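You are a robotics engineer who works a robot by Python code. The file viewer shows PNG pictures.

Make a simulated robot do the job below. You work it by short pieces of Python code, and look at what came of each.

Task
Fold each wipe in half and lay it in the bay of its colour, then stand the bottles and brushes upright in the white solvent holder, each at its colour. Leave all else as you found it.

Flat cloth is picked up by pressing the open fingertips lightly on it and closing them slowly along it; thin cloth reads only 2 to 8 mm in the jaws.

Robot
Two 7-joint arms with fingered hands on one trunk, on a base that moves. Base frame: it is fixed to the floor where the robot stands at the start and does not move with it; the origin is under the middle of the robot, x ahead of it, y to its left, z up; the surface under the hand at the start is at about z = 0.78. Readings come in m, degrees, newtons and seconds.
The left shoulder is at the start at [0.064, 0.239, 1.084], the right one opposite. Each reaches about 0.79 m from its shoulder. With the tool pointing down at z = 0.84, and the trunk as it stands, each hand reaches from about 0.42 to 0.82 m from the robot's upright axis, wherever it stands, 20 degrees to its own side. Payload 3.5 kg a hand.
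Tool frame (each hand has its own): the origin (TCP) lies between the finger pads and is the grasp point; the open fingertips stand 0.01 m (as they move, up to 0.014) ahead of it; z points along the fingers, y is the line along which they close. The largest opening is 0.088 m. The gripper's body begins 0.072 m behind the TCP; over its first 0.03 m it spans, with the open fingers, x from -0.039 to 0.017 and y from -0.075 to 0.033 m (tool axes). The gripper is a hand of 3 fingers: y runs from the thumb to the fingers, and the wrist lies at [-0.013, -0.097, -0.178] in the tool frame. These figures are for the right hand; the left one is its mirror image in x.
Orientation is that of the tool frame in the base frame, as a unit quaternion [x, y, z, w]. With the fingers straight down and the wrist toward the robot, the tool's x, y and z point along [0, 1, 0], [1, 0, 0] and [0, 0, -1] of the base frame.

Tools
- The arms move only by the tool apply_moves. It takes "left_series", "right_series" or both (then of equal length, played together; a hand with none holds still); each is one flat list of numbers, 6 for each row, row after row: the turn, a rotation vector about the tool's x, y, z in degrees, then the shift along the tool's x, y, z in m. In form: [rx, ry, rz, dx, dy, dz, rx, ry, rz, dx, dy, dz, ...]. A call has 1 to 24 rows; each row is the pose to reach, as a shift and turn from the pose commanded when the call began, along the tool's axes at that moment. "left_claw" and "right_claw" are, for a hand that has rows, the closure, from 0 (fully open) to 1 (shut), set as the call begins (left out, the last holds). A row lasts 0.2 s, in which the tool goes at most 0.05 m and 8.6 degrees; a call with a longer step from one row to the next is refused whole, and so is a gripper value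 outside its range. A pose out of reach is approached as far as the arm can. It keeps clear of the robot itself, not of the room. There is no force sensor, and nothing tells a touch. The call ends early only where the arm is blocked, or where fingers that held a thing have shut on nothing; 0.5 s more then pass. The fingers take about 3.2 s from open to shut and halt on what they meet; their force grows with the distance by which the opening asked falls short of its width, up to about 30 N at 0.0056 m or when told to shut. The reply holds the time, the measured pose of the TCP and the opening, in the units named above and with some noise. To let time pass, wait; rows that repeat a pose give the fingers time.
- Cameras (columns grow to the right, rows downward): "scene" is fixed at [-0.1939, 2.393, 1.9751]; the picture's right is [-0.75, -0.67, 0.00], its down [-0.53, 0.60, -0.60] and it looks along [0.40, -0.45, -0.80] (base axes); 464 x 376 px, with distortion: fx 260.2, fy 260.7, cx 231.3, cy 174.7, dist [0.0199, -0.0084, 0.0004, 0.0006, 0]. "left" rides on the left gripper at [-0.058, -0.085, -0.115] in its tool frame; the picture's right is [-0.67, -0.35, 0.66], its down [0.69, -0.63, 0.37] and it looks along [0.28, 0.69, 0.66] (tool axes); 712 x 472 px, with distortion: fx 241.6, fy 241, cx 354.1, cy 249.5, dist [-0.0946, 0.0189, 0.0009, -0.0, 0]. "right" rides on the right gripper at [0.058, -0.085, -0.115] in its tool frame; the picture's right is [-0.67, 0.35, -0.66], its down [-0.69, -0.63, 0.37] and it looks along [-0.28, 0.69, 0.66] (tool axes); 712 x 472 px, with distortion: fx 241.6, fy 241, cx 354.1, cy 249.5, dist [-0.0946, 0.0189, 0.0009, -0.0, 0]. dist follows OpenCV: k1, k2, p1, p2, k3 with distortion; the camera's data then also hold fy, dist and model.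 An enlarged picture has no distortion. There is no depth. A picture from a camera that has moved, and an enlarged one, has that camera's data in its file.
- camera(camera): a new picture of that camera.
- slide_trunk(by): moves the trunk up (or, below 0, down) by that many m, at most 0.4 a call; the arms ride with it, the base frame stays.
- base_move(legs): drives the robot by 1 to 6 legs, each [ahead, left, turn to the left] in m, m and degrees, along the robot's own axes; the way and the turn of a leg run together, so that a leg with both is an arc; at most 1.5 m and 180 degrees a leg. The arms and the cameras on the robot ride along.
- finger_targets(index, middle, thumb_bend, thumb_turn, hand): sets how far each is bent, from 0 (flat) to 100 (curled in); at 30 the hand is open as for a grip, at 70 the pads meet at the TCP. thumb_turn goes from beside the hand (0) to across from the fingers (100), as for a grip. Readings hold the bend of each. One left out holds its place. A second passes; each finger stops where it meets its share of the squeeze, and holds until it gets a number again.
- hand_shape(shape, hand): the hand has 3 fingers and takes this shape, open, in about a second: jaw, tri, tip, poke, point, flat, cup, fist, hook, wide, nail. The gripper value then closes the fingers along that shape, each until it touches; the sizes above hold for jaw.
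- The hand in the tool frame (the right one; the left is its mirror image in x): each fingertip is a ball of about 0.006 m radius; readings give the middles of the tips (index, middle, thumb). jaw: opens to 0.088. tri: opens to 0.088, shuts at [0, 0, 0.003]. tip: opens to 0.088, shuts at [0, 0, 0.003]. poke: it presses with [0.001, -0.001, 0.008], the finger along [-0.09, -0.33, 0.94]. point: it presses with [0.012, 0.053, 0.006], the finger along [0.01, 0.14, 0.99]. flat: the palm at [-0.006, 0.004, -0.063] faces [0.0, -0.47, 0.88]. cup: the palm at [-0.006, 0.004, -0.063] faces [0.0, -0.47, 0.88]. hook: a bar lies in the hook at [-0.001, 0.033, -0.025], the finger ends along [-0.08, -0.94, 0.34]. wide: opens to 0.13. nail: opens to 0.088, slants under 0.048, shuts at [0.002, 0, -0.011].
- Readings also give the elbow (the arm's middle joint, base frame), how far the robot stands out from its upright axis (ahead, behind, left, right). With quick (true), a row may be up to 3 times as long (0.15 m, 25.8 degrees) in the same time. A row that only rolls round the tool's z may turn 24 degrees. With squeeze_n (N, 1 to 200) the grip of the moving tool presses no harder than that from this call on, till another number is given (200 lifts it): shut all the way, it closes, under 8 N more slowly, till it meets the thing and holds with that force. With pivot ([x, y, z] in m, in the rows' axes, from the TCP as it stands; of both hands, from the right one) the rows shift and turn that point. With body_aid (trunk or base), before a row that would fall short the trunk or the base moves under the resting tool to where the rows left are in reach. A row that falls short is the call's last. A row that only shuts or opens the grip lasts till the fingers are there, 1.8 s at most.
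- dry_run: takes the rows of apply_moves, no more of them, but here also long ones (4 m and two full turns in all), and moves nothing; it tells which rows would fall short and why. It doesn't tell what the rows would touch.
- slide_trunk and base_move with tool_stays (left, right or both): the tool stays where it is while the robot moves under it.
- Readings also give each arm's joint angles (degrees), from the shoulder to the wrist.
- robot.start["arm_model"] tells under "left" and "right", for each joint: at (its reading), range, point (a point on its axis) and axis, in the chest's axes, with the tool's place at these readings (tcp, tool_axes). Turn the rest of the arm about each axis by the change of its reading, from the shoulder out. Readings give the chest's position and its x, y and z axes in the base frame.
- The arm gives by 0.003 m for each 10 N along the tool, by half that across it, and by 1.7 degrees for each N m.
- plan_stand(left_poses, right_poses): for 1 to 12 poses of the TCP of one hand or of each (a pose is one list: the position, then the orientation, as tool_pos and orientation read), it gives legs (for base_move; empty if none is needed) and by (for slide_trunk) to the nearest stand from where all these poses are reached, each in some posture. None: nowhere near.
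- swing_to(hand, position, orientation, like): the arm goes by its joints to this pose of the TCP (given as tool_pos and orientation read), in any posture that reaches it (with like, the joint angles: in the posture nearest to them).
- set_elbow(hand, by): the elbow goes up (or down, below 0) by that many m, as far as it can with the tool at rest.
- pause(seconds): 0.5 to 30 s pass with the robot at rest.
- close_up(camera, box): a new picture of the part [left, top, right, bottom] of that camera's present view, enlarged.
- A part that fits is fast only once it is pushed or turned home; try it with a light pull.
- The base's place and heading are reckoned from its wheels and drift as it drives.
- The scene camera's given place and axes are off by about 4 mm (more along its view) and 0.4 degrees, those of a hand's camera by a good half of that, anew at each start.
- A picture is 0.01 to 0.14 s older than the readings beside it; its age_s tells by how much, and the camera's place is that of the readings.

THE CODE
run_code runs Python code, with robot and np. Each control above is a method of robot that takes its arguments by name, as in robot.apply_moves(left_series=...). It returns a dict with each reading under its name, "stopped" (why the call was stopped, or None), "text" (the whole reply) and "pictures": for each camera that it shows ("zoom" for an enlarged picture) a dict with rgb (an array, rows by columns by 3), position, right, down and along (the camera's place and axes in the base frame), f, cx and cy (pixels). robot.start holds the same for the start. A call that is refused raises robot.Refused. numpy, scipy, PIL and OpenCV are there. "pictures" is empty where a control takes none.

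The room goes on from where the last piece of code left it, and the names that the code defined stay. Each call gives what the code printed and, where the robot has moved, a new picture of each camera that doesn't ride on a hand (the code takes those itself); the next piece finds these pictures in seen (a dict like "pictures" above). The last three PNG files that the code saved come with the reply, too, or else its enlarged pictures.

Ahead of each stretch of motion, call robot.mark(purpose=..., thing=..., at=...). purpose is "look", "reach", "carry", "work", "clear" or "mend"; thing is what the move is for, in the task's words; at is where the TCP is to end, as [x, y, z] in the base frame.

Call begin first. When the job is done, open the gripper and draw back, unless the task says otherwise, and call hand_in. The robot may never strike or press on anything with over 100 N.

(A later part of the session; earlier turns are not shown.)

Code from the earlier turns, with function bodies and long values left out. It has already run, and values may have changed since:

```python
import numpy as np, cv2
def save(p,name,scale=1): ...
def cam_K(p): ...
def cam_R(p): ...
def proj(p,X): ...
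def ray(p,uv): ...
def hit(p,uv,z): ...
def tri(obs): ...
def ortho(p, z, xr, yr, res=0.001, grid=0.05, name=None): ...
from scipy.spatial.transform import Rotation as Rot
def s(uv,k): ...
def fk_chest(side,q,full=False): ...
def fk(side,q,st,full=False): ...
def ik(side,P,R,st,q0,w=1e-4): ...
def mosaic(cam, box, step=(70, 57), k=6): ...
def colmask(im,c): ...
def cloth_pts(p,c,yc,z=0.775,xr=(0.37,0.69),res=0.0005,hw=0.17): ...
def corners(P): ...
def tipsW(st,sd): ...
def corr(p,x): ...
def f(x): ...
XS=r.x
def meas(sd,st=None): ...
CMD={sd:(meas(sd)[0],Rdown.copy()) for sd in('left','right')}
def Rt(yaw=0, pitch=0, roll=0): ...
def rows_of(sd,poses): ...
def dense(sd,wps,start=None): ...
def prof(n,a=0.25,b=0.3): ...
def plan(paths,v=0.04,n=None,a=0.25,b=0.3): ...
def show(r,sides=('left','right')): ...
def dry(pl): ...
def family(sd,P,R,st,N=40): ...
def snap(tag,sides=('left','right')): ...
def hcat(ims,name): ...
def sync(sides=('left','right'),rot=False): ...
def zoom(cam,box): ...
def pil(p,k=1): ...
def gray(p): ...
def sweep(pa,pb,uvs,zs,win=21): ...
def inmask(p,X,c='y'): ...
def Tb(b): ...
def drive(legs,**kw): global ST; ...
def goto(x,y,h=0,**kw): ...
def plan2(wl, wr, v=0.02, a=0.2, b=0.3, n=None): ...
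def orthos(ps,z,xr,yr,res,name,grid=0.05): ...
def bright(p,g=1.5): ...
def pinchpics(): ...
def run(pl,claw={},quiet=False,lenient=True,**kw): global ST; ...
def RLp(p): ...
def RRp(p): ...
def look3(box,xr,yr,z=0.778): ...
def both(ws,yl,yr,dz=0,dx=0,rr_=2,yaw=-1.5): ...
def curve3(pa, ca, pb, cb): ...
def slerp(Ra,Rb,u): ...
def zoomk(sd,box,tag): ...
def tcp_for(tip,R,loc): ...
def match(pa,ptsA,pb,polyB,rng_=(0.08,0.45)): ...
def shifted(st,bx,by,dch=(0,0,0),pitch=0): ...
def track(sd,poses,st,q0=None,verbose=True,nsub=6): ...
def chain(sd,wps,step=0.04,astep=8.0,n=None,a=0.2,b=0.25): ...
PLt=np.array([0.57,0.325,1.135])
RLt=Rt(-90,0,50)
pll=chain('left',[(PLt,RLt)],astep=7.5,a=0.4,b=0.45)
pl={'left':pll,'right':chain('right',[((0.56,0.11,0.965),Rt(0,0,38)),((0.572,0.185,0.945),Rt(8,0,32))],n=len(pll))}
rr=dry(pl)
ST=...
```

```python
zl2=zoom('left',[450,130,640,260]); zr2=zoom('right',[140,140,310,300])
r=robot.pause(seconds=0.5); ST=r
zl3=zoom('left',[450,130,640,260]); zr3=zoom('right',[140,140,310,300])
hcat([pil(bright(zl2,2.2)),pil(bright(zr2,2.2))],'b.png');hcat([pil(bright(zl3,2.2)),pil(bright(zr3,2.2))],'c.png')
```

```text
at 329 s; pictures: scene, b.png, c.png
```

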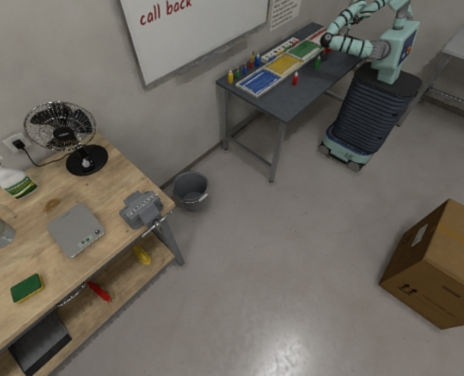

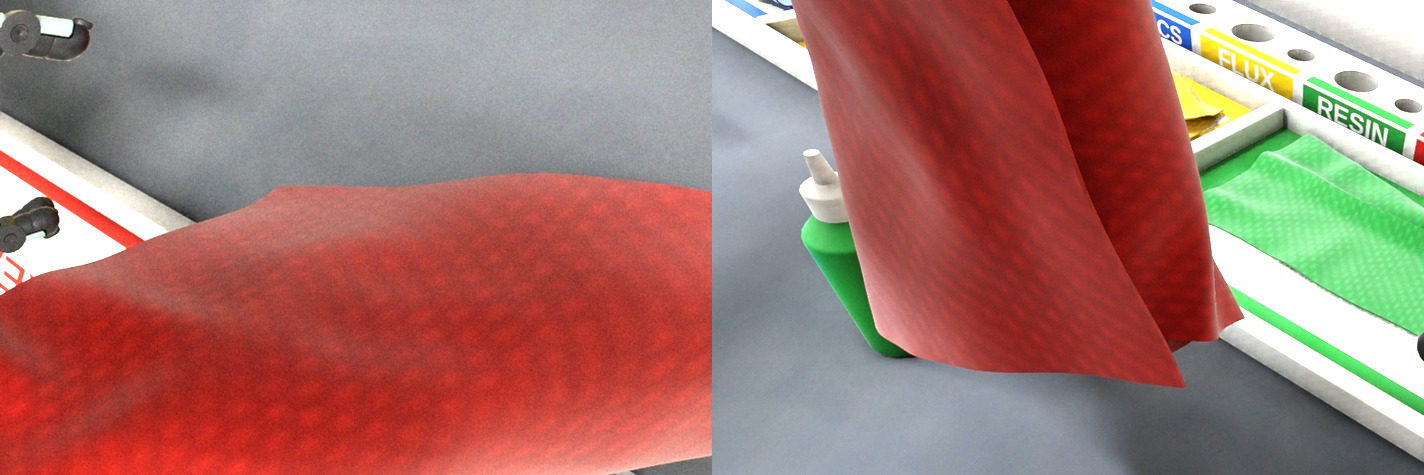

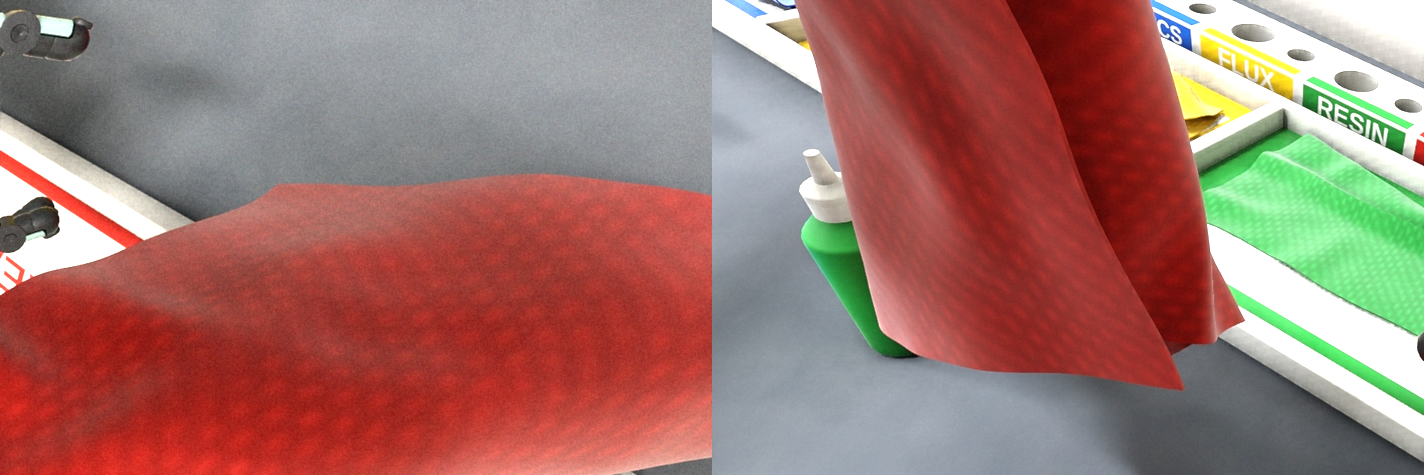

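```python
for a,b,u,v in ((zl2,zr2,(275,187),(1184-712,387)),(zl3,zr3,(278,184),(1183-712,390))):
    print(tri([(a,u),(b,v)]))
print('upper edge');Eu=match(zl3,[(250,203),(200,218),(150,238),(100,260),(40,275)],zr3,np.array([(1183,390),(1165,345),(1140,298),(1112,250),(1090,200),(1070,145),(1055,100),(1030,45),(1008,0)])-[712,0],(0.15,0.4))
print('lower edge');El=match(zl3,[(330,184),(390,186),(450,180),(520,175),(600,178)],zr3,np.array([(1183,390),(1130,381),(1075,373),(990,371),(930,357),(885,335)])-[712,0],(0.15,0.45))
Pl=meas('left')[0]
for uv in ((1215-712,338),(1185-712,346),(1208-712,250)):
    v=ray(zr3,uv)[0];o=np.array(zr3['position'])
    print(uv,[((o+v*t).round(3).tolist(),round(float(np.linalg.norm(o+v*t-Pl)),3)) for t in (0.22,0.24,0.26,0.28)])
```

```text
(array([0.5705, 0.2568, 0.9137]), [0.0004604679156054772, 0.0004604679156054919])
(array([0.5698, 0.2567, 0.9129]), [0.0005945966486540674, 0.0005945966486541222])
upper edge
(250, 203) [0.5704 0.2607 0.9279] px 0.2 [455. 350.] dist from pinch 0.078
(200, 218) [0.5667 0.2654 0.9541] px 0.2 [417. 278.] dist from pinch 0.081
(150, 238) [0.5646 0.2703 0.9782] px 0.2 [375. 192.] dist from pinch 0.092
(100, 260) [0.5645 0.2735 0.9984] px 0.1 [342.  99.] dist from pinch 0.104
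(40, 275) [0.5632 0.2741 1.0192] px 15.9 [296.   0.] dist from pinch 0.116
lower edge
(330, 184) [0.5623 0.2722 0.9142] px 0.2 [407. 379.] dist from pinch 0.093
(390, 186) [0.5579 0.2857 0.9109] px 0.5 [361. 373.] dist from pinch 0.107
(450, 180) [0.5517 0.2972 0.909 ] px 0.3 [313. 372.] dist from pinch 0.12
(520, 175) [0.5455 0.3096 0.9075] px 0.4 [263. 367.] dist from pinch 0.133
(600, 178) [0.539  0.325  0.9112] px 0.2 [197. 347.] dist from pinch 0.148
(503, 338) [([0.593, 0.265, 0.91], 0.233), ([0.602, 0.275, 0.895], 0.247), ([0.612, 0.284, 0.88], 0.261), ([0.621, 0.294, 0.865], 0.276)]
(473, 346) [([0.586, 0.271, 0.909], 0.233), ([0.594, 0.281, 0.894], 0.246), ([0.603, 0.291, 0.879], 0.26), ([0.612, 0.301, 0.864], 0.275)]
(496, 250) [([0.607, 0.279, 0.93], 0.213), ([0.617, 0.29, 0.917], 0.225), ([0.628, 0.301, 0.903], 0.239), ([0.639, 0.311, 0.89], 0.253)]
at 329 s; pictures: none, as the robot has not moved
```

```python
RR=Rt(20,0,32); nrm=RR[:,1]
G2=np.array([0.5626,0.2735,0.9275])-0.002*nrm
d=np.array([-0.28,0.77,-0.57])
pl={'right':chain('right',[(G2-0.045*d,RR),(G2,RR)],step=0.02,b=0.4)}
rr=dry(pl)
if 'every row' in rr['text']:
    robot.mark(purpose='reach',thing='red wipe (second corner)',at=G2.tolist())
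    r=run(pl,claw={'right':0.66})
    r=run({'right':[(G2,RR)]*6},claw={'right':0.985})
    h=snap('p')
    hcat([pil(bright(zoom('left',[470,100,620,220]),2.0)),pil(bright(zoom('right',[260,220,410,360]),2.2))],'b.png')
```

```text
every row is in reach
right fingertips at the last pose, as now bent (base frame): [[0.59, 0.289, 0.926], [0.594, 0.278, 0.919], [0.53, 0.263, 0.924]]
t 331.7 stopped: None base [0.1021, 0.3151, 0.8]
right [0.5617 0.2722 0.9261] err [ 1.  -0.6 -1.4] [ 0.4 -0.3  0.2] w 0.0288 q [112.6, 70.7, -104.9, 129.1, -135.2, 29.1, -86.2] elb [0.419, -0.108, 1.192]
   tips [[0.0058, 0.0206, 0.0031], [-0.0096, 0.0213, 0.0032], [-0.0007, -0.0215, 0.0031]] [57.0, 56.0, 57.0, 100.0]
t 333.9 stopped: None base [0.1021, 0.3151, 0.8]
right [0.5614 0.2723 0.9263] err [ 0.7 -0.5 -1.2] [ 0.4 -0.3  0.2] w 0.0 q [112.6, 70.7, -104.9, 129.1, -135.2, 29.1, -86.2] elb [0.419, -0.108, 1.192]
   tips [[0.005, 0.0027, 0.0043], [-0.0097, -0.003, 0.0024], [-0.0008, -0.0022, 0.0033]] [69.0, 73.0, 70.0, 100.0]
at 334 s; pictures: scene, b.png
```

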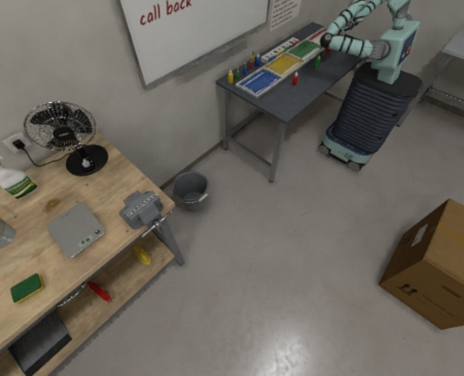

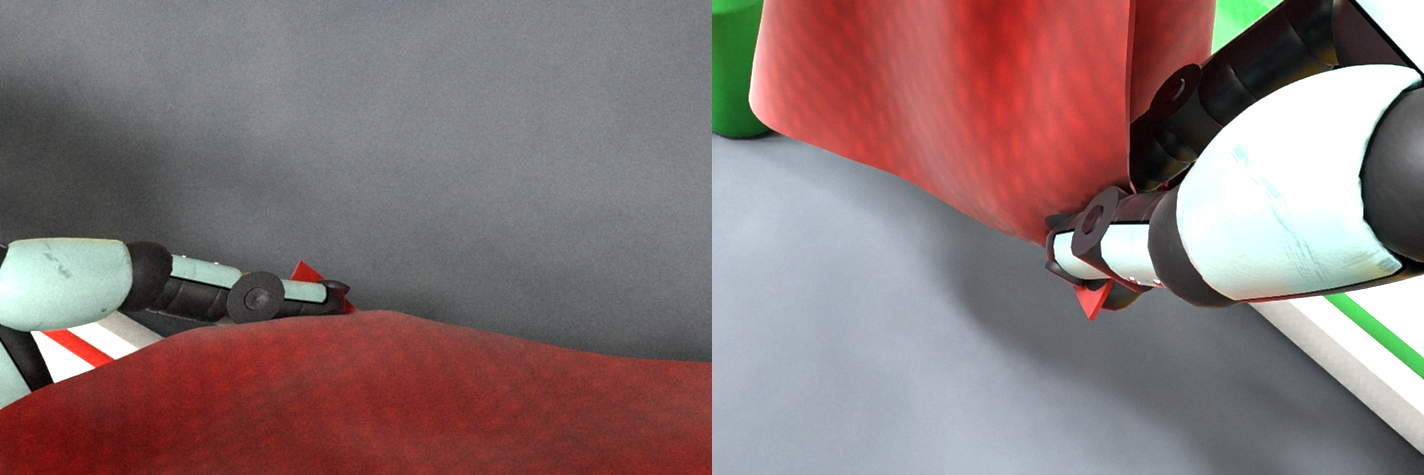

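```python
PL0=CMD['left'][0];PR0=CMD['right'][0]
m0=(PL0+PR0)/2; d0=PL0-PR0; m1=np.array([0.575,0.275,1.075])
ph0=np.arctan2(d0[2],d0[1]); n=16
u=prof(n,0.3,0.35)
from scipy.spatial.transform import Slerp
SL=Slerp([0,1],Rot.from_matrix([CMD['left'][1],Rt(0,0,-12)])); SR=Slerp([0,1],Rot.from_matrix([CMD['right'][1],Rt(0,0,8)]))
pl={'left':[],'right':[]}
n=20;u=prof(n,0.25,0.3)
for t in u:
    ph=ph0*(1-t); L=0.2135-0.008*np.sin(np.pi*min(t*1.3,1)/2)+0.005*t**3
    dd=np.array([d0[0]*(1-t),L*np.cos(ph),L*np.sin(ph)]); m=m0+(m1-m0)*t+[0,0,0.012*np.sin(np.pi*t)]
    pl['left'].append((m+dd/2,SL(t).as_matrix())); pl['right'].append((m-dd/2,SR(t).as_matrix()))
rr=dry(pl)
if 'every row' in rr['text']:
    robot.mark(purpose='work',thing='red wipe (spread it by two corners)',at=pl['left'][-1][0].tolist())
    r=run(pl)
    h=snap('p')
    zs=corr(zoom('scene',[315,5,375,65]),XS); save(bright(zs),'a.png',2)
    hcat([pil(bright(h['left'])),pil(bright(h['right']))],'b.png')
```

```text
Traceback (most recent call last):
  File "code151", line 12, in <module>
    pl['left'].append((m+dd/2,SL(t).as_matrix())); pl['right'].append((m-dd/2,SR(t).as_matrix()))
                              ~~^^^
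ValueError: Interpolation times must be within the range [0, 1], both inclusive.
at 334 s; pictures: none, as the robot has not moved
```

```python
pl={'left':[],'right':[]}
for t in np.clip(u,0,1):
    ph=ph0*(1-t); L=0.2135-0.008*np.sin(np.pi*min(t*1.3,1)/2)+0.005*t**3
    dd=np.array([d0[0]*(1-t),L*np.cos(ph),L*np.sin(ph)]); m=m0+(m1-m0)*t+[0,0,0.012*np.sin(np.pi*t)]
    pl['left'].append((m+dd/2,SL(t).as_matrix())); pl['right'].append((m-dd/2,SR(t).as_matrix()))
rr=dry(pl)
if 'every row' in rr['text']:
    robot.mark(purpose='work',thing='red wipe (spread it by two corners)',at=pl['left'][-1][0].tolist())
    r=run(pl)
    h=snap('p')
    zs=corr(zoom('scene',[315,5,375,65]),XS); save(bright(zs),'a.png',2)
    hcat([pil(bright(h['left'])),pil(bright(h['right']))],'b.png')
```

```text
every row is in reach
left fingertips at the last pose, as now bent (base frame): [[0.579, 0.374, 1.071], [0.573, 0.39, 1.072], [0.575, 0.381, 1.073]]
right fingertips at the last pose, as now bent (base frame): [[0.578, 0.174, 1.071], [0.572, 0.16, 1.07], [0.573, 0.169, 1.071]]
t 341.5 stopped: None base [0.1021, 0.3151, 0.8]
left [0.5755 0.3817 1.0736] err [ 0.5  1.4 -1.4] [-0.   0.2 -0.1] w 0.0 q [104.1, 59.5, -54.2, 122.1, 112.1, -110.3, 124.7] elb [0.447, 0.707, 1.172]
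   tips [[-0.0076, 0.0055, 0.0038], [0.0095, -0.0014, 0.001], [-0.0012, 0.0017, 0.0009]] [69.0, 73.0, 74.0, 100.0]
right [0.5752 0.1684 1.0731] err [ 0.2 -1.4 -1.9] [ 0.2 -0.4 -0. ] w 0.0 q [152.1, 79.5, -116.1, 127.6, -108.5, 68.1, -117.3] elb [0.329, -0.114, 1.295]
   tips [[0.0066, 0.0041, 0.0042], [-0.0097, -0.003, 0.0024], [0.0011, -0.0013, 0.0032]] [69.0, 73.0, 70.0, 100.0]
at 342 s; pictures: scene, a.png, b.png
```

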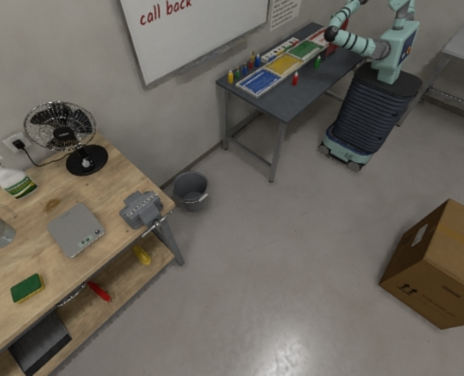

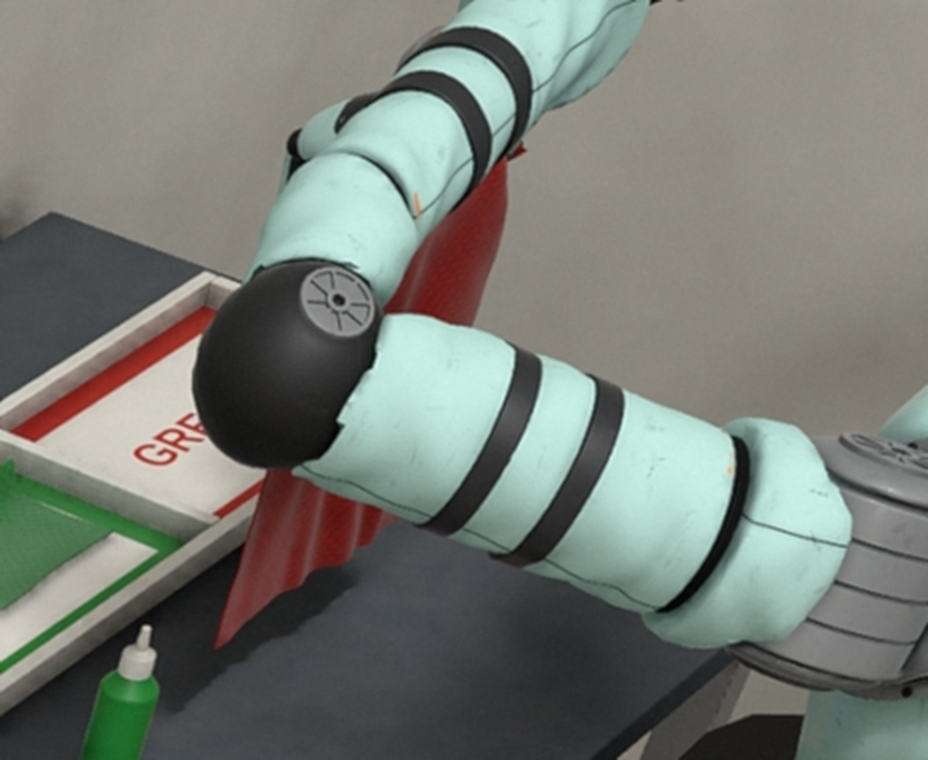

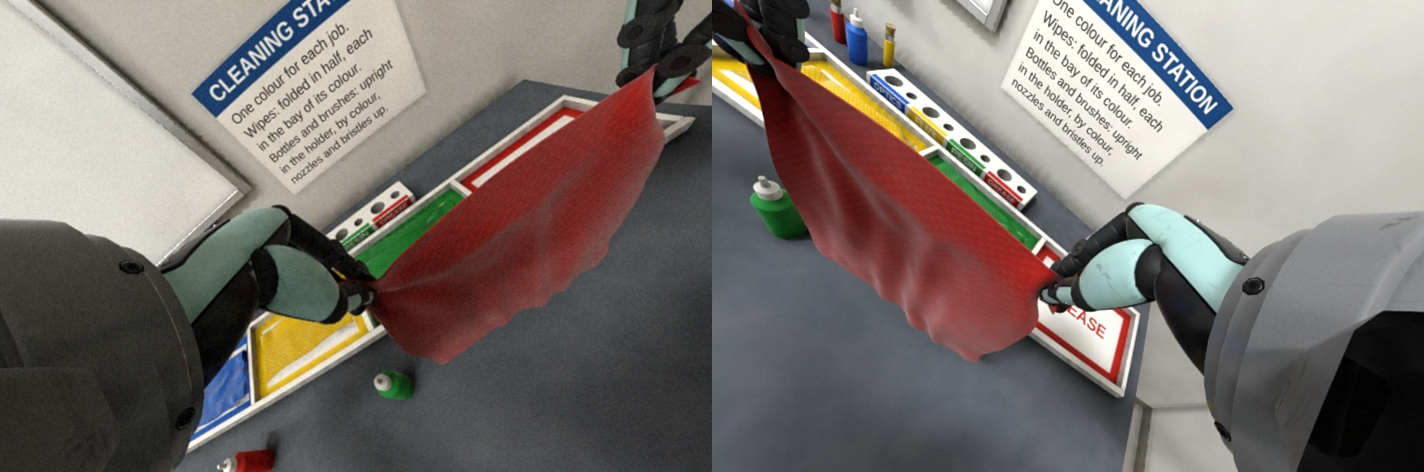

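```python
robot.mark(purpose='carry',thing='red wipe',at=[0.575,0.108,1.074])
goto(0.103,0.042); sync(rot=True)
h=snap('p')
zs=corr(zoom('scene',[325,0,385,55]),XS); save(bright(zs),'a.png',2)
hcat([pil(bright(h['left'])),pil(bright(h['right']))],'b.png')
orthos([bright(h['left']),bright(h['right']),bright(corr(zoom('scene',[300,10,380,70]),XS))],0.795,(0.55,0.95),(-0.22,0.22),0.0008,'c.png')
```

```text
t 344.1 stopped: None base [0.1048, 0.0442, 0.6]
left [0.576  0.107  1.0739] err [-1.9 -0.7 -1.1] [0.1 0.1 0. ] w 0.0 q [104.3, 59.4, -54.3, 122.1, 112.1, -110.3, 124.8] elb [0.448, 0.434, 1.172]
   tips [[-0.0076, 0.0055, 0.0038], [0.0095, -0.0014, 0.001], [-0.0012, 0.0017, 0.0009]] [69.0, 73.0, 74.0, 100.0]
right [ 0.5758 -0.1053  1.0731] err [-1.4 -2.5 -1.9] [ 0.3 -0.4  0.1] w 0.0 q [152.2, 79.4, -116.1, 127.6, -108.5, 68.1, -117.2] elb [0.329, -0.386, 1.295]
   tips [[0.0066, 0.0041, 0.0042], [-0.0097, -0.003, 0.0024], [0.0011, -0.0013, 0.0032]] [69.0, 73.0, 70.0, 100.0]
at 345 s; pictures: scene, a.png, b.png, c.png
```

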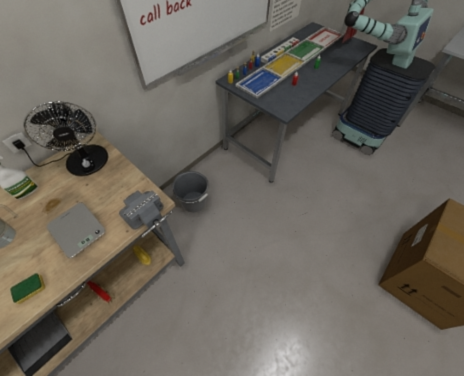

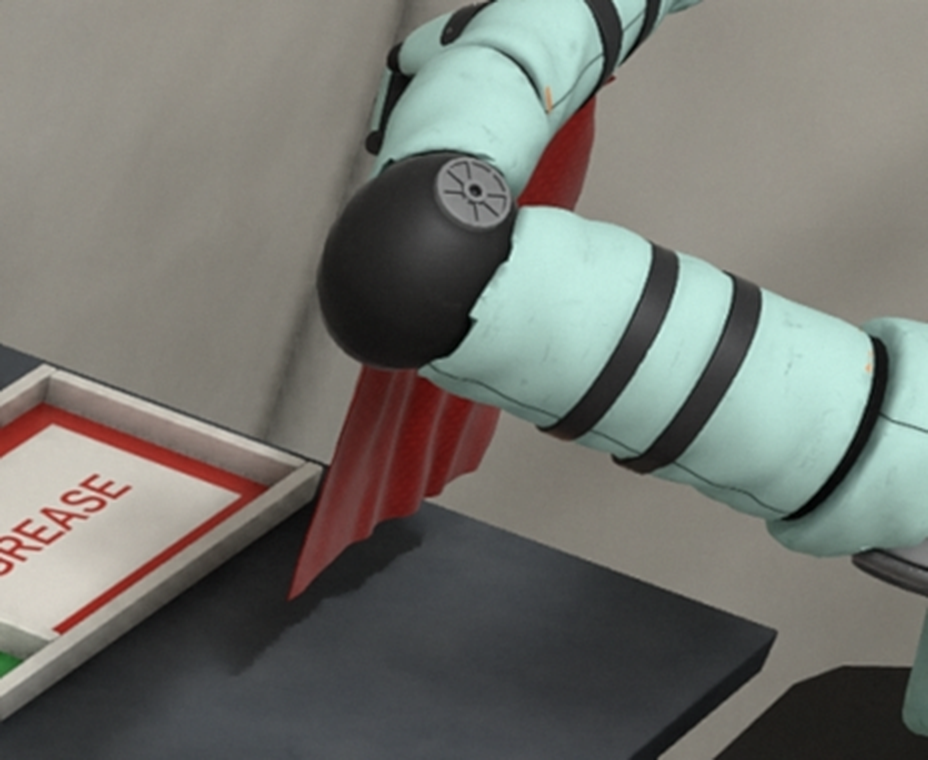

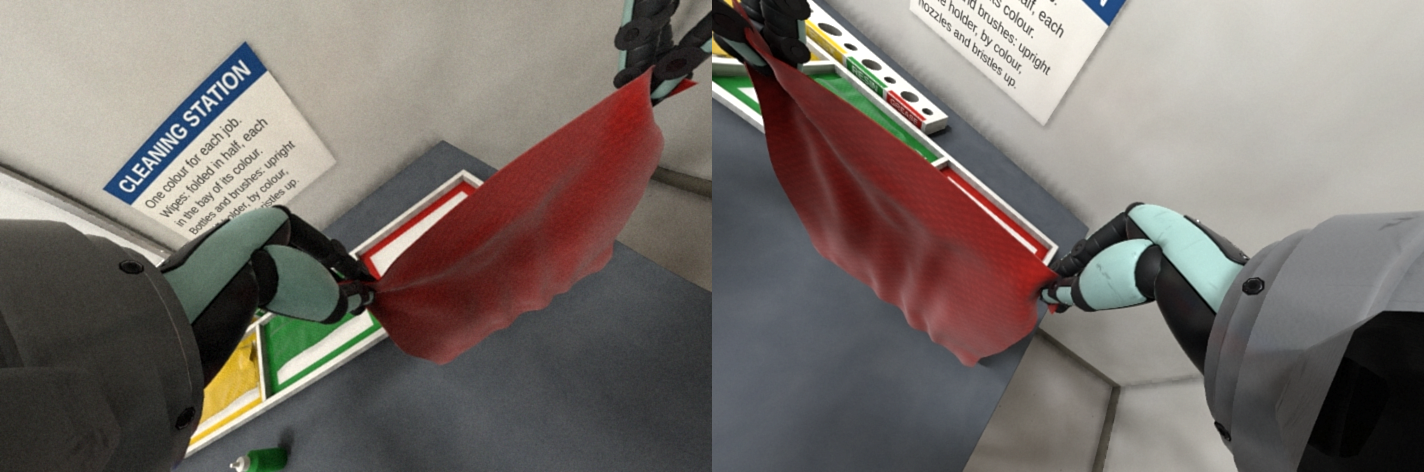

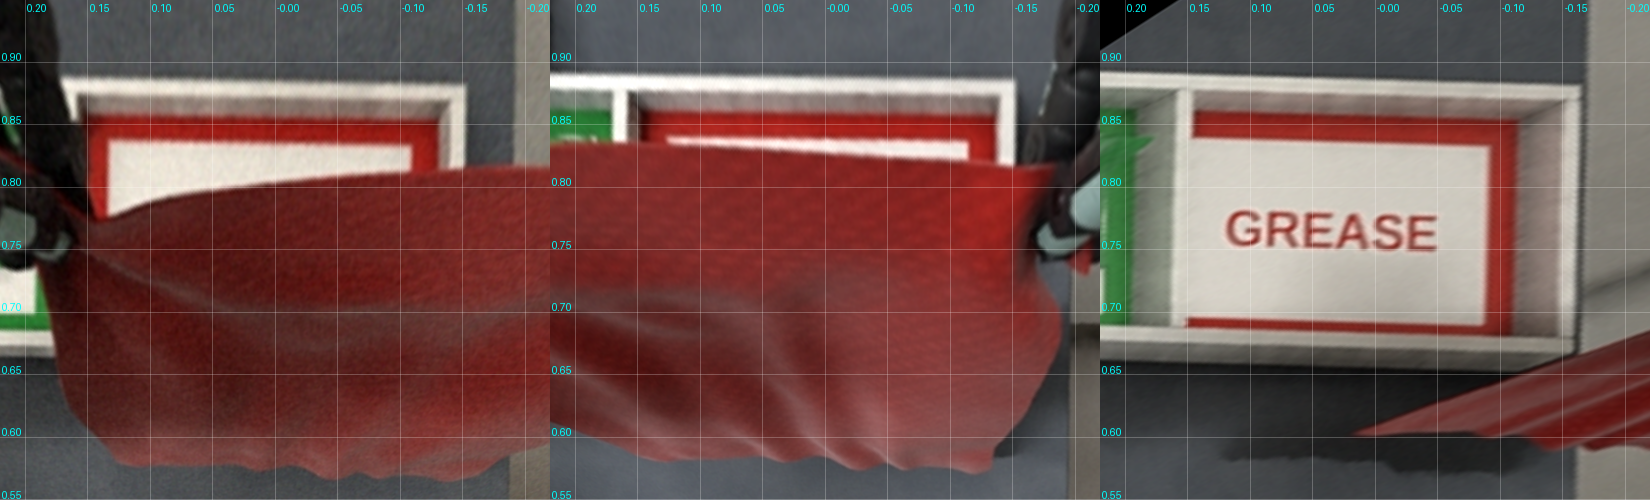

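```python
yL,yR=0.1135,-0.0985
wp=[(0.625,1.045,0),(0.658,1.018,0),(0.70,1.005,2),(0.76,0.986,5),(0.80,0.966,8),(0.815,0.952,8)]
wl=[(np.array([x+0.003,yL,z]),Rt(0,p,-10)) for x,z,p in wp]; wr=[(np.array([x-0.003,yR,z]),Rt(0,p,8)) for x,z,p in wp]
pl=plan2(wl,wr,v=0.02)
print(len(pl['left'])); rr=dry(pl)
if 'every row' in rr['text']:
    robot.mark(purpose='carry',thing='red wipe',at=wl[-1][0].tolist())
    r=run(pl)
    h=look3([305,15,360,65],(0.6,0.92),(-0.2,0.2),z=0.783)
```

```text
18
every row is in reach
left fingertips at the last pose, as now bent (base frame): [[0.823, 0.107, 0.95], [0.816, 0.123, 0.949], [0.819, 0.113, 0.952]]
right fingertips at the last pose, as now bent (base frame): [[0.817, -0.091, 0.95], [0.809, -0.106, 0.949], [0.812, -0.096, 0.95]]
t 352.6 stopped: None base [0.1049, 0.0444, 0.6]
left [0.8175 0.1136 0.952 ] err [-0.5  0.1  0. ] [ 0.  -0.1 -0.3] w 0.0 q [88.2, 36.5, -53.5, 72.6, 69.5, -79.2, 79.9] elb [0.491, 0.354, 1.059]
   tips [[-0.0076, 0.0055, 0.0038], [0.0095, -0.0014, 0.001], [-0.0012, 0.0017, 0.0009]] [69.0, 73.0, 74.0, 100.0]
right [ 0.8122 -0.0981  0.9525] err [0.2 0.4 0.5] [-0.3  0.1 -0. ] w 0.0 q [120.0, 52.0, -114.0, 80.3, -113.7, 41.6, -118.0] elb [0.467, -0.293, 1.209]
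   tips [[0.0066, 0.0041, 0.0042], [-0.0097, -0.003, 0.0024], [0.0011, -0.0013, 0.0032]] [69.0, 73.0, 70.0, 100.0]
at 353 s; pictures: scene, b.png, a.png, c.png
```

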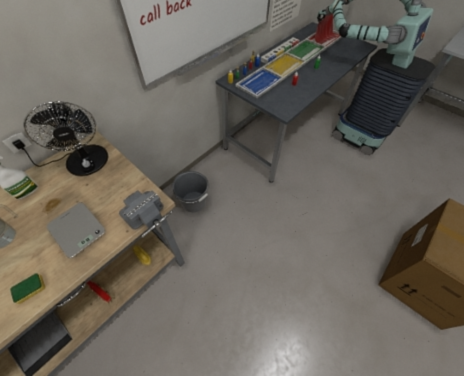

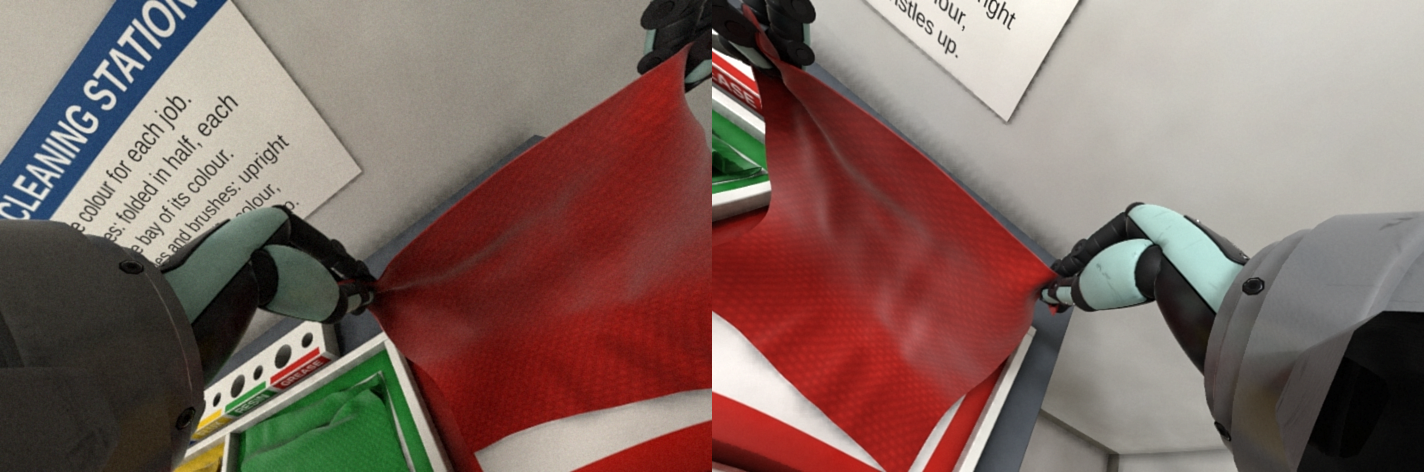

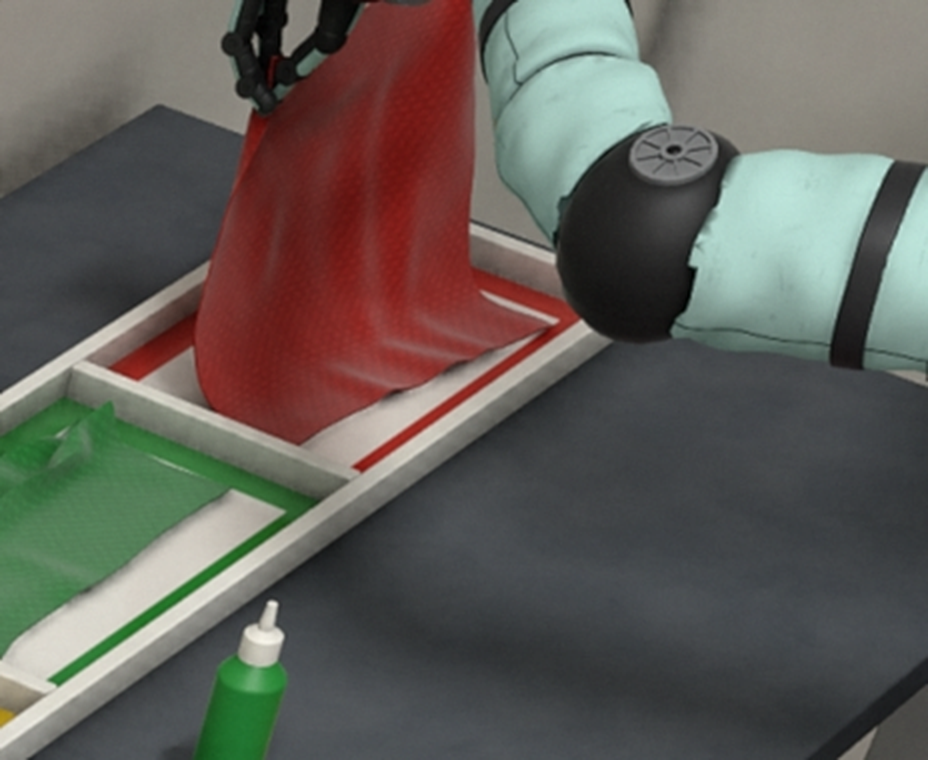

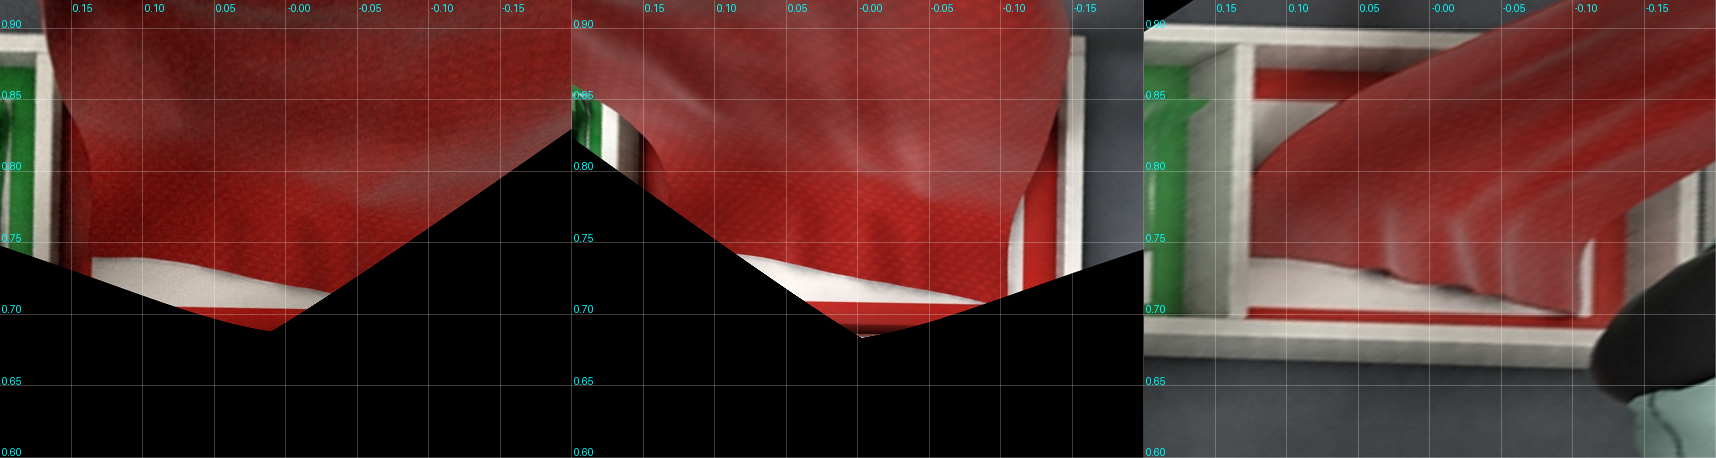

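```python
yL,yR=0.116,-0.094
wlp=[(0.832,0.94,12),(0.845,0.92,14),(0.843,0.895,16),(0.815,0.872,18),(0.79,0.85,20)]
wrp=[(0.845,0.946,12),(0.868,0.93,14),(0.845,0.898,16),(0.80,0.872,18),(0.768,0.85,20)]
wl=[(np.array([x,yL,z]),Rt(0,p,-10)) for x,z,p in wlp]; wr=[(np.array([x,yR,z]),Rt(0,p,8)) for x,z,p in wrp]
pl=plan2(wl,wr,v=0.018)
print(len(pl['left'])); rr=dry(pl)
if 'every row' in rr['text']:
    robot.mark(purpose='work',thing='red wipe (fold)',at=wl[-1][0].tolist())
    r=run(pl)
    h=look3([305,15,360,65],(0.6,0.92),(-0.2,0.2),z=0.783)
```

```text
14
right hand would fall short: row 12, 13, 14 (row 12: joint 5 at its end (1 is at the shoulder); short by 0.009 m and 1.0 degrees; another posture of the arm reaches the last pose; with body_aid the robot looks for a place from which the rows are in reach)
left fingertips at the last pose, as now bent (base frame): [[0.796, 0.11, 0.849], [0.788, 0.125, 0.847], [0.791, 0.115, 0.85]]
right fingertips at the last pose, as now bent (base frame): [[0.773, -0.087, 0.849], [0.766, -0.102, 0.847], [0.768, -0.092, 0.848]]
at 356 s; pictures: scene
```

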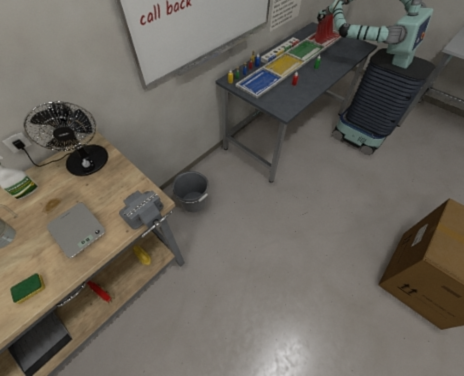

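```python
for pm,ro in ((20,-5),(15,0),(12,5),(10,8),(8,0),(20,20)):
    ps=np.interp(range(6),[0,5],[8,pm])
    wr=[(np.array([x,yR,z]),Rt(0,p,np.interp(i,[0,2],[8,ro]))) for i,((x,z,_),p) in enumerate(zip(wrp+[(0.73,0.803,0)],ps))]
    pr=plan({'right':wr},v=0.02)
    rr=robot.dry_run(right_series=rows_of('right',pr['right'])); print(pm,ro,rr['text'][:130].split('\n')[0])
    q=track('right',wr,ST,verbose=False);print('   ',q.round(0))
```

```text
20 -5 right hand would fall short: row 15, 16, 17, 18 (row 15: joint 3, 5 at its end (1 is at the shoulder); short by 0.007 m and 1.0 de
    [ 125.   28. -146.   99. -163.   54.  -52.]
15 0 right hand would fall short: row 15, 16, 17 (row 15: joint 5 at its end (1 is at the shoulder); short by 0.007 m and 0.0 degrees; 
    [ 121.   37. -140.   99. -163.   49.  -56.]
12 5 right hand would fall short: row 17 (row 17: joint 5 at its end (1 is at the shoulder); short by 0.005 m and 0.0 degrees; another 
    [ 110.   48. -123.   99. -163.   50.  -72.]
10 8 every row is in reach
    [ 104.   53. -114.   99. -163.   50.  -78.]
8 0 every row is in reach
    [ 106.   49. -115.   97. -156.   56.  -89.]
20 20 right hand would fall short: row 13, 14, 15, 16, 17, 18 (row 13: joint 5 at its end (1 is at the shoulder); short by 0.018 m and 1
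    [  62.   56.  -59.   98. -163.   50. -112.]
at 362 s; pictures: scene
```

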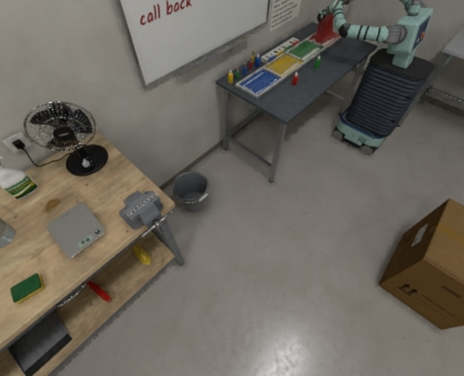

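```python
wl=[(np.array([x,yL,z]),Rt(0,min(p,15),-8)) for x,z,p in wlp]; wr=[(np.array([x,yR,z]),Rt(0,8,ro)) for (x,z,p),ro in zip(wrp,(7,5,3,2,2))]
pl=plan2(wl,wr,v=0.018)
print(len(pl['left'])); rr=dry(pl)
if 'every row' in rr['text']:
    robot.mark(purpose='work',thing='red wipe (fold)',at=wl[-1][0].tolist())
    r=run(pl)
    h=look3([305,15,360,65],(0.6,0.92),(-0.2,0.2),z=0.783)
```

```text
14
every row is in reach
left fingertips at the last pose, as now bent (base frame): [[0.796, 0.11, 0.849], [0.788, 0.125, 0.848], [0.791, 0.115, 0.85]]
right fingertips at the last pose, as now bent (base frame): [[0.773, -0.087, 0.847], [0.766, -0.102, 0.848], [0.768, -0.092, 0.848]]
t 367.9 stopped: None base [0.1049, 0.0444, 0.6]
left [0.7898 0.1161 0.8502] err [-0.2  0.1  0.2] [-0.2  0.2 -0.2] w 0.0 q [75.4, 37.2, -58.6, 84.0, 46.9, -72.8, 92.1] elb [0.469, 0.377, 0.994]
   tips [[-0.0076, 0.0055, 0.0038], [0.0095, -0.0014, 0.001], [-0.0007, 0.0003, 0.0006]] [69.0, 73.0, 74.0, 100.0]
right [ 0.7682 -0.0936  0.8508] err [0.2 0.4 0.8] [-0.2  0.  -0. ] w 0.0 q [115.0, 48.4, -120.1, 91.0, -141.0, 45.4, -92.5] elb [0.48, -0.284, 1.179]
   tips [[0.0066, 0.0041, 0.0042], [-0.0097, -0.003, 0.0024], [0.0011, -0.0013, 0.0032]] [68.0, 73.0, 70.0, 100.0]
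at 369 s; pictures: scene, b.png, a.png, c.png
```

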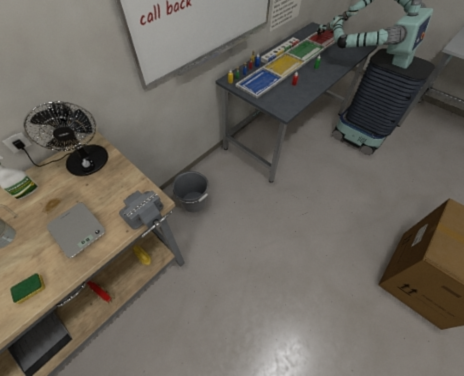

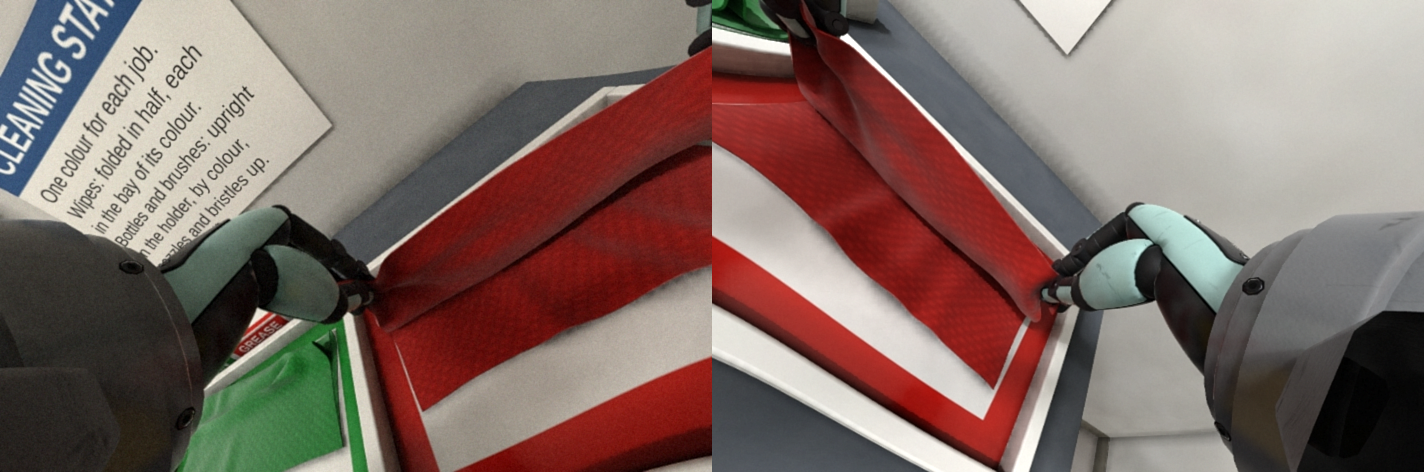

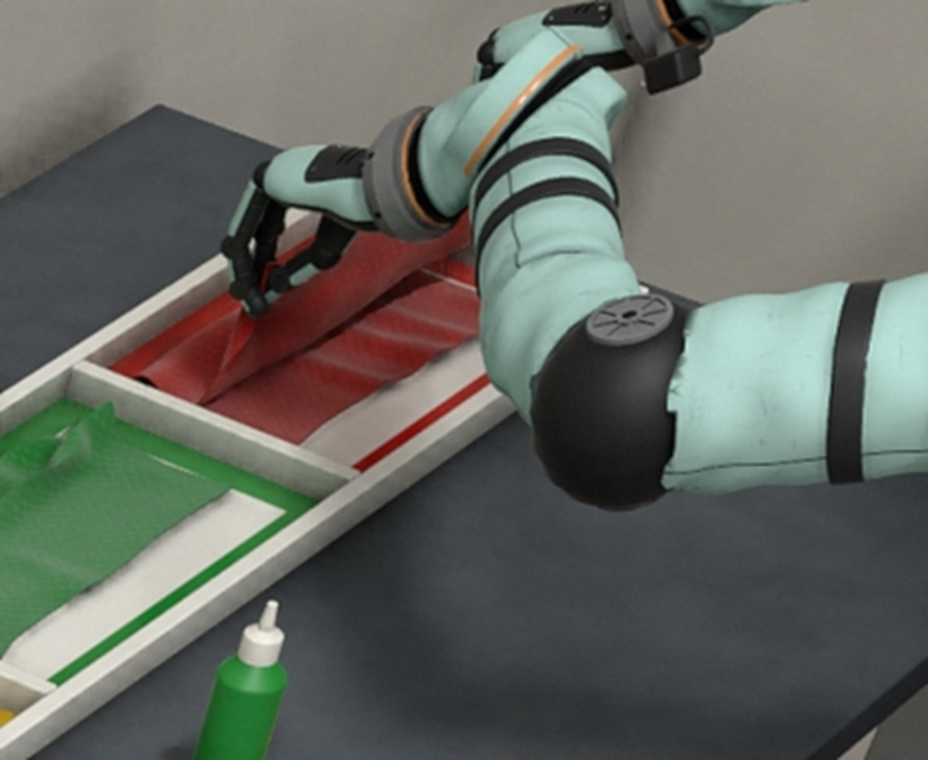

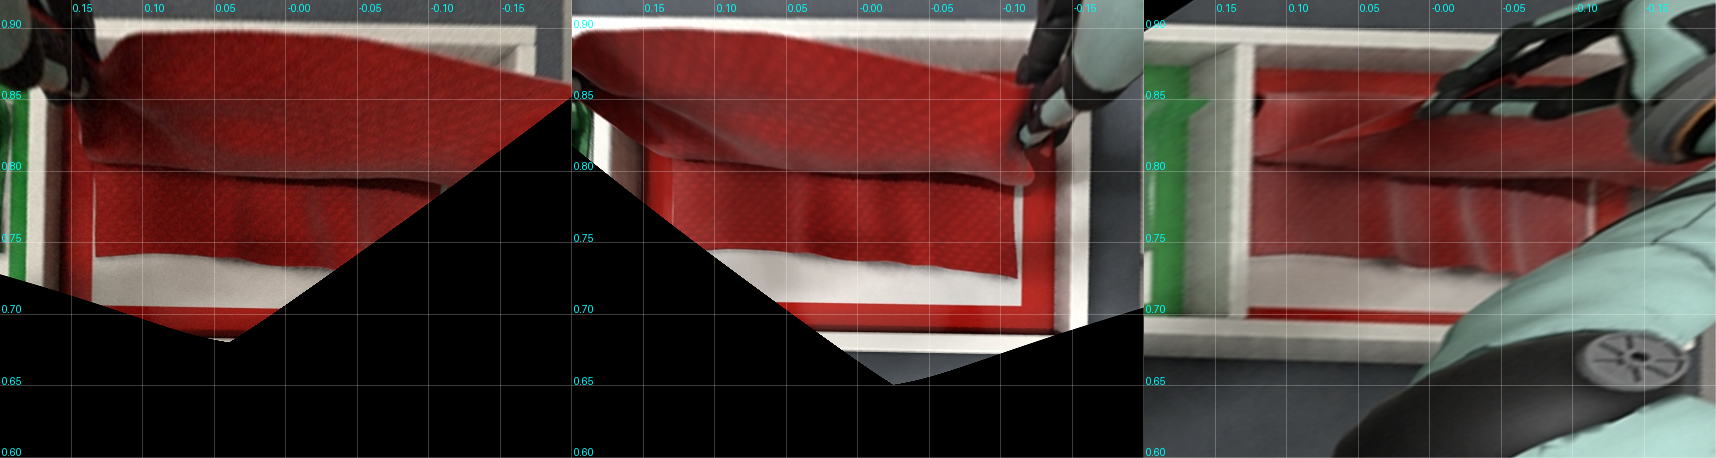

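```python
wl=[(np.array([0.768,0.118,0.826]),Rt(0,17,-8)),(np.array([0.755,0.1185,0.803]),Rt(0,20,-8))]
wr=[(np.array([0.750,-0.0955,0.826]),Rt(0,9,2)),(np.array([0.740,-0.096,0.803]),Rt(0,10,2))]
pl=plan2(wl,wr,v=0.012,b=0.45)
print(len(pl['left'])); rr=dry(pl)
if 'every row' in rr['text']:
    robot.mark(purpose='work',thing='red wipe (fold)',at=wl[-1][0].tolist())
    r=run(pl)
    h=look3([305,15,360,65],(0.6,0.92),(-0.2,0.2),z=0.785)
```

```text
7
every row is in reach
left fingertips at the last pose, as now bent (base frame): [[0.761, 0.113, 0.802], [0.753, 0.127, 0.8], [0.755, 0.118, 0.802]]
right fingertips at the last pose, as now bent (base frame): [[0.745, -0.09, 0.801], [0.738, -0.105, 0.801], [0.74, -0.095, 0.801]]
t 373.2 stopped: None base [0.1049, 0.0444, 0.6]
left [0.7541 0.1187 0.8035] err [-0.9  0.2  0.5] [0.  0.2 0.1] w 0.0 q [66.0, 37.5, -59.8, 92.6, 31.5, -74.3, 101.5] elb [0.444, 0.392, 0.952]
   tips [[-0.0076, 0.0055, 0.0038], [0.0095, -0.0014, 0.001], [-0.0007, 0.0003, 0.0006]] [69.0, 73.0, 74.0, 100.0]
right [ 0.7401 -0.0959  0.8039] err [0.1 0.1 0.9] [-0.4  0.1  0.2] w 0.0 q [108.8, 48.7, -119.4, 96.8, -158.6, 51.2, -81.4] elb [0.483, -0.294, 1.15]
   tips [[0.0066, 0.0041, 0.0042], [-0.0097, -0.003, 0.0024], [0.0011, -0.0013, 0.0032]] [68.0, 73.0, 70.0, 100.0]
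at 374 s; pictures: scene, b.png, a.png, c.png
```

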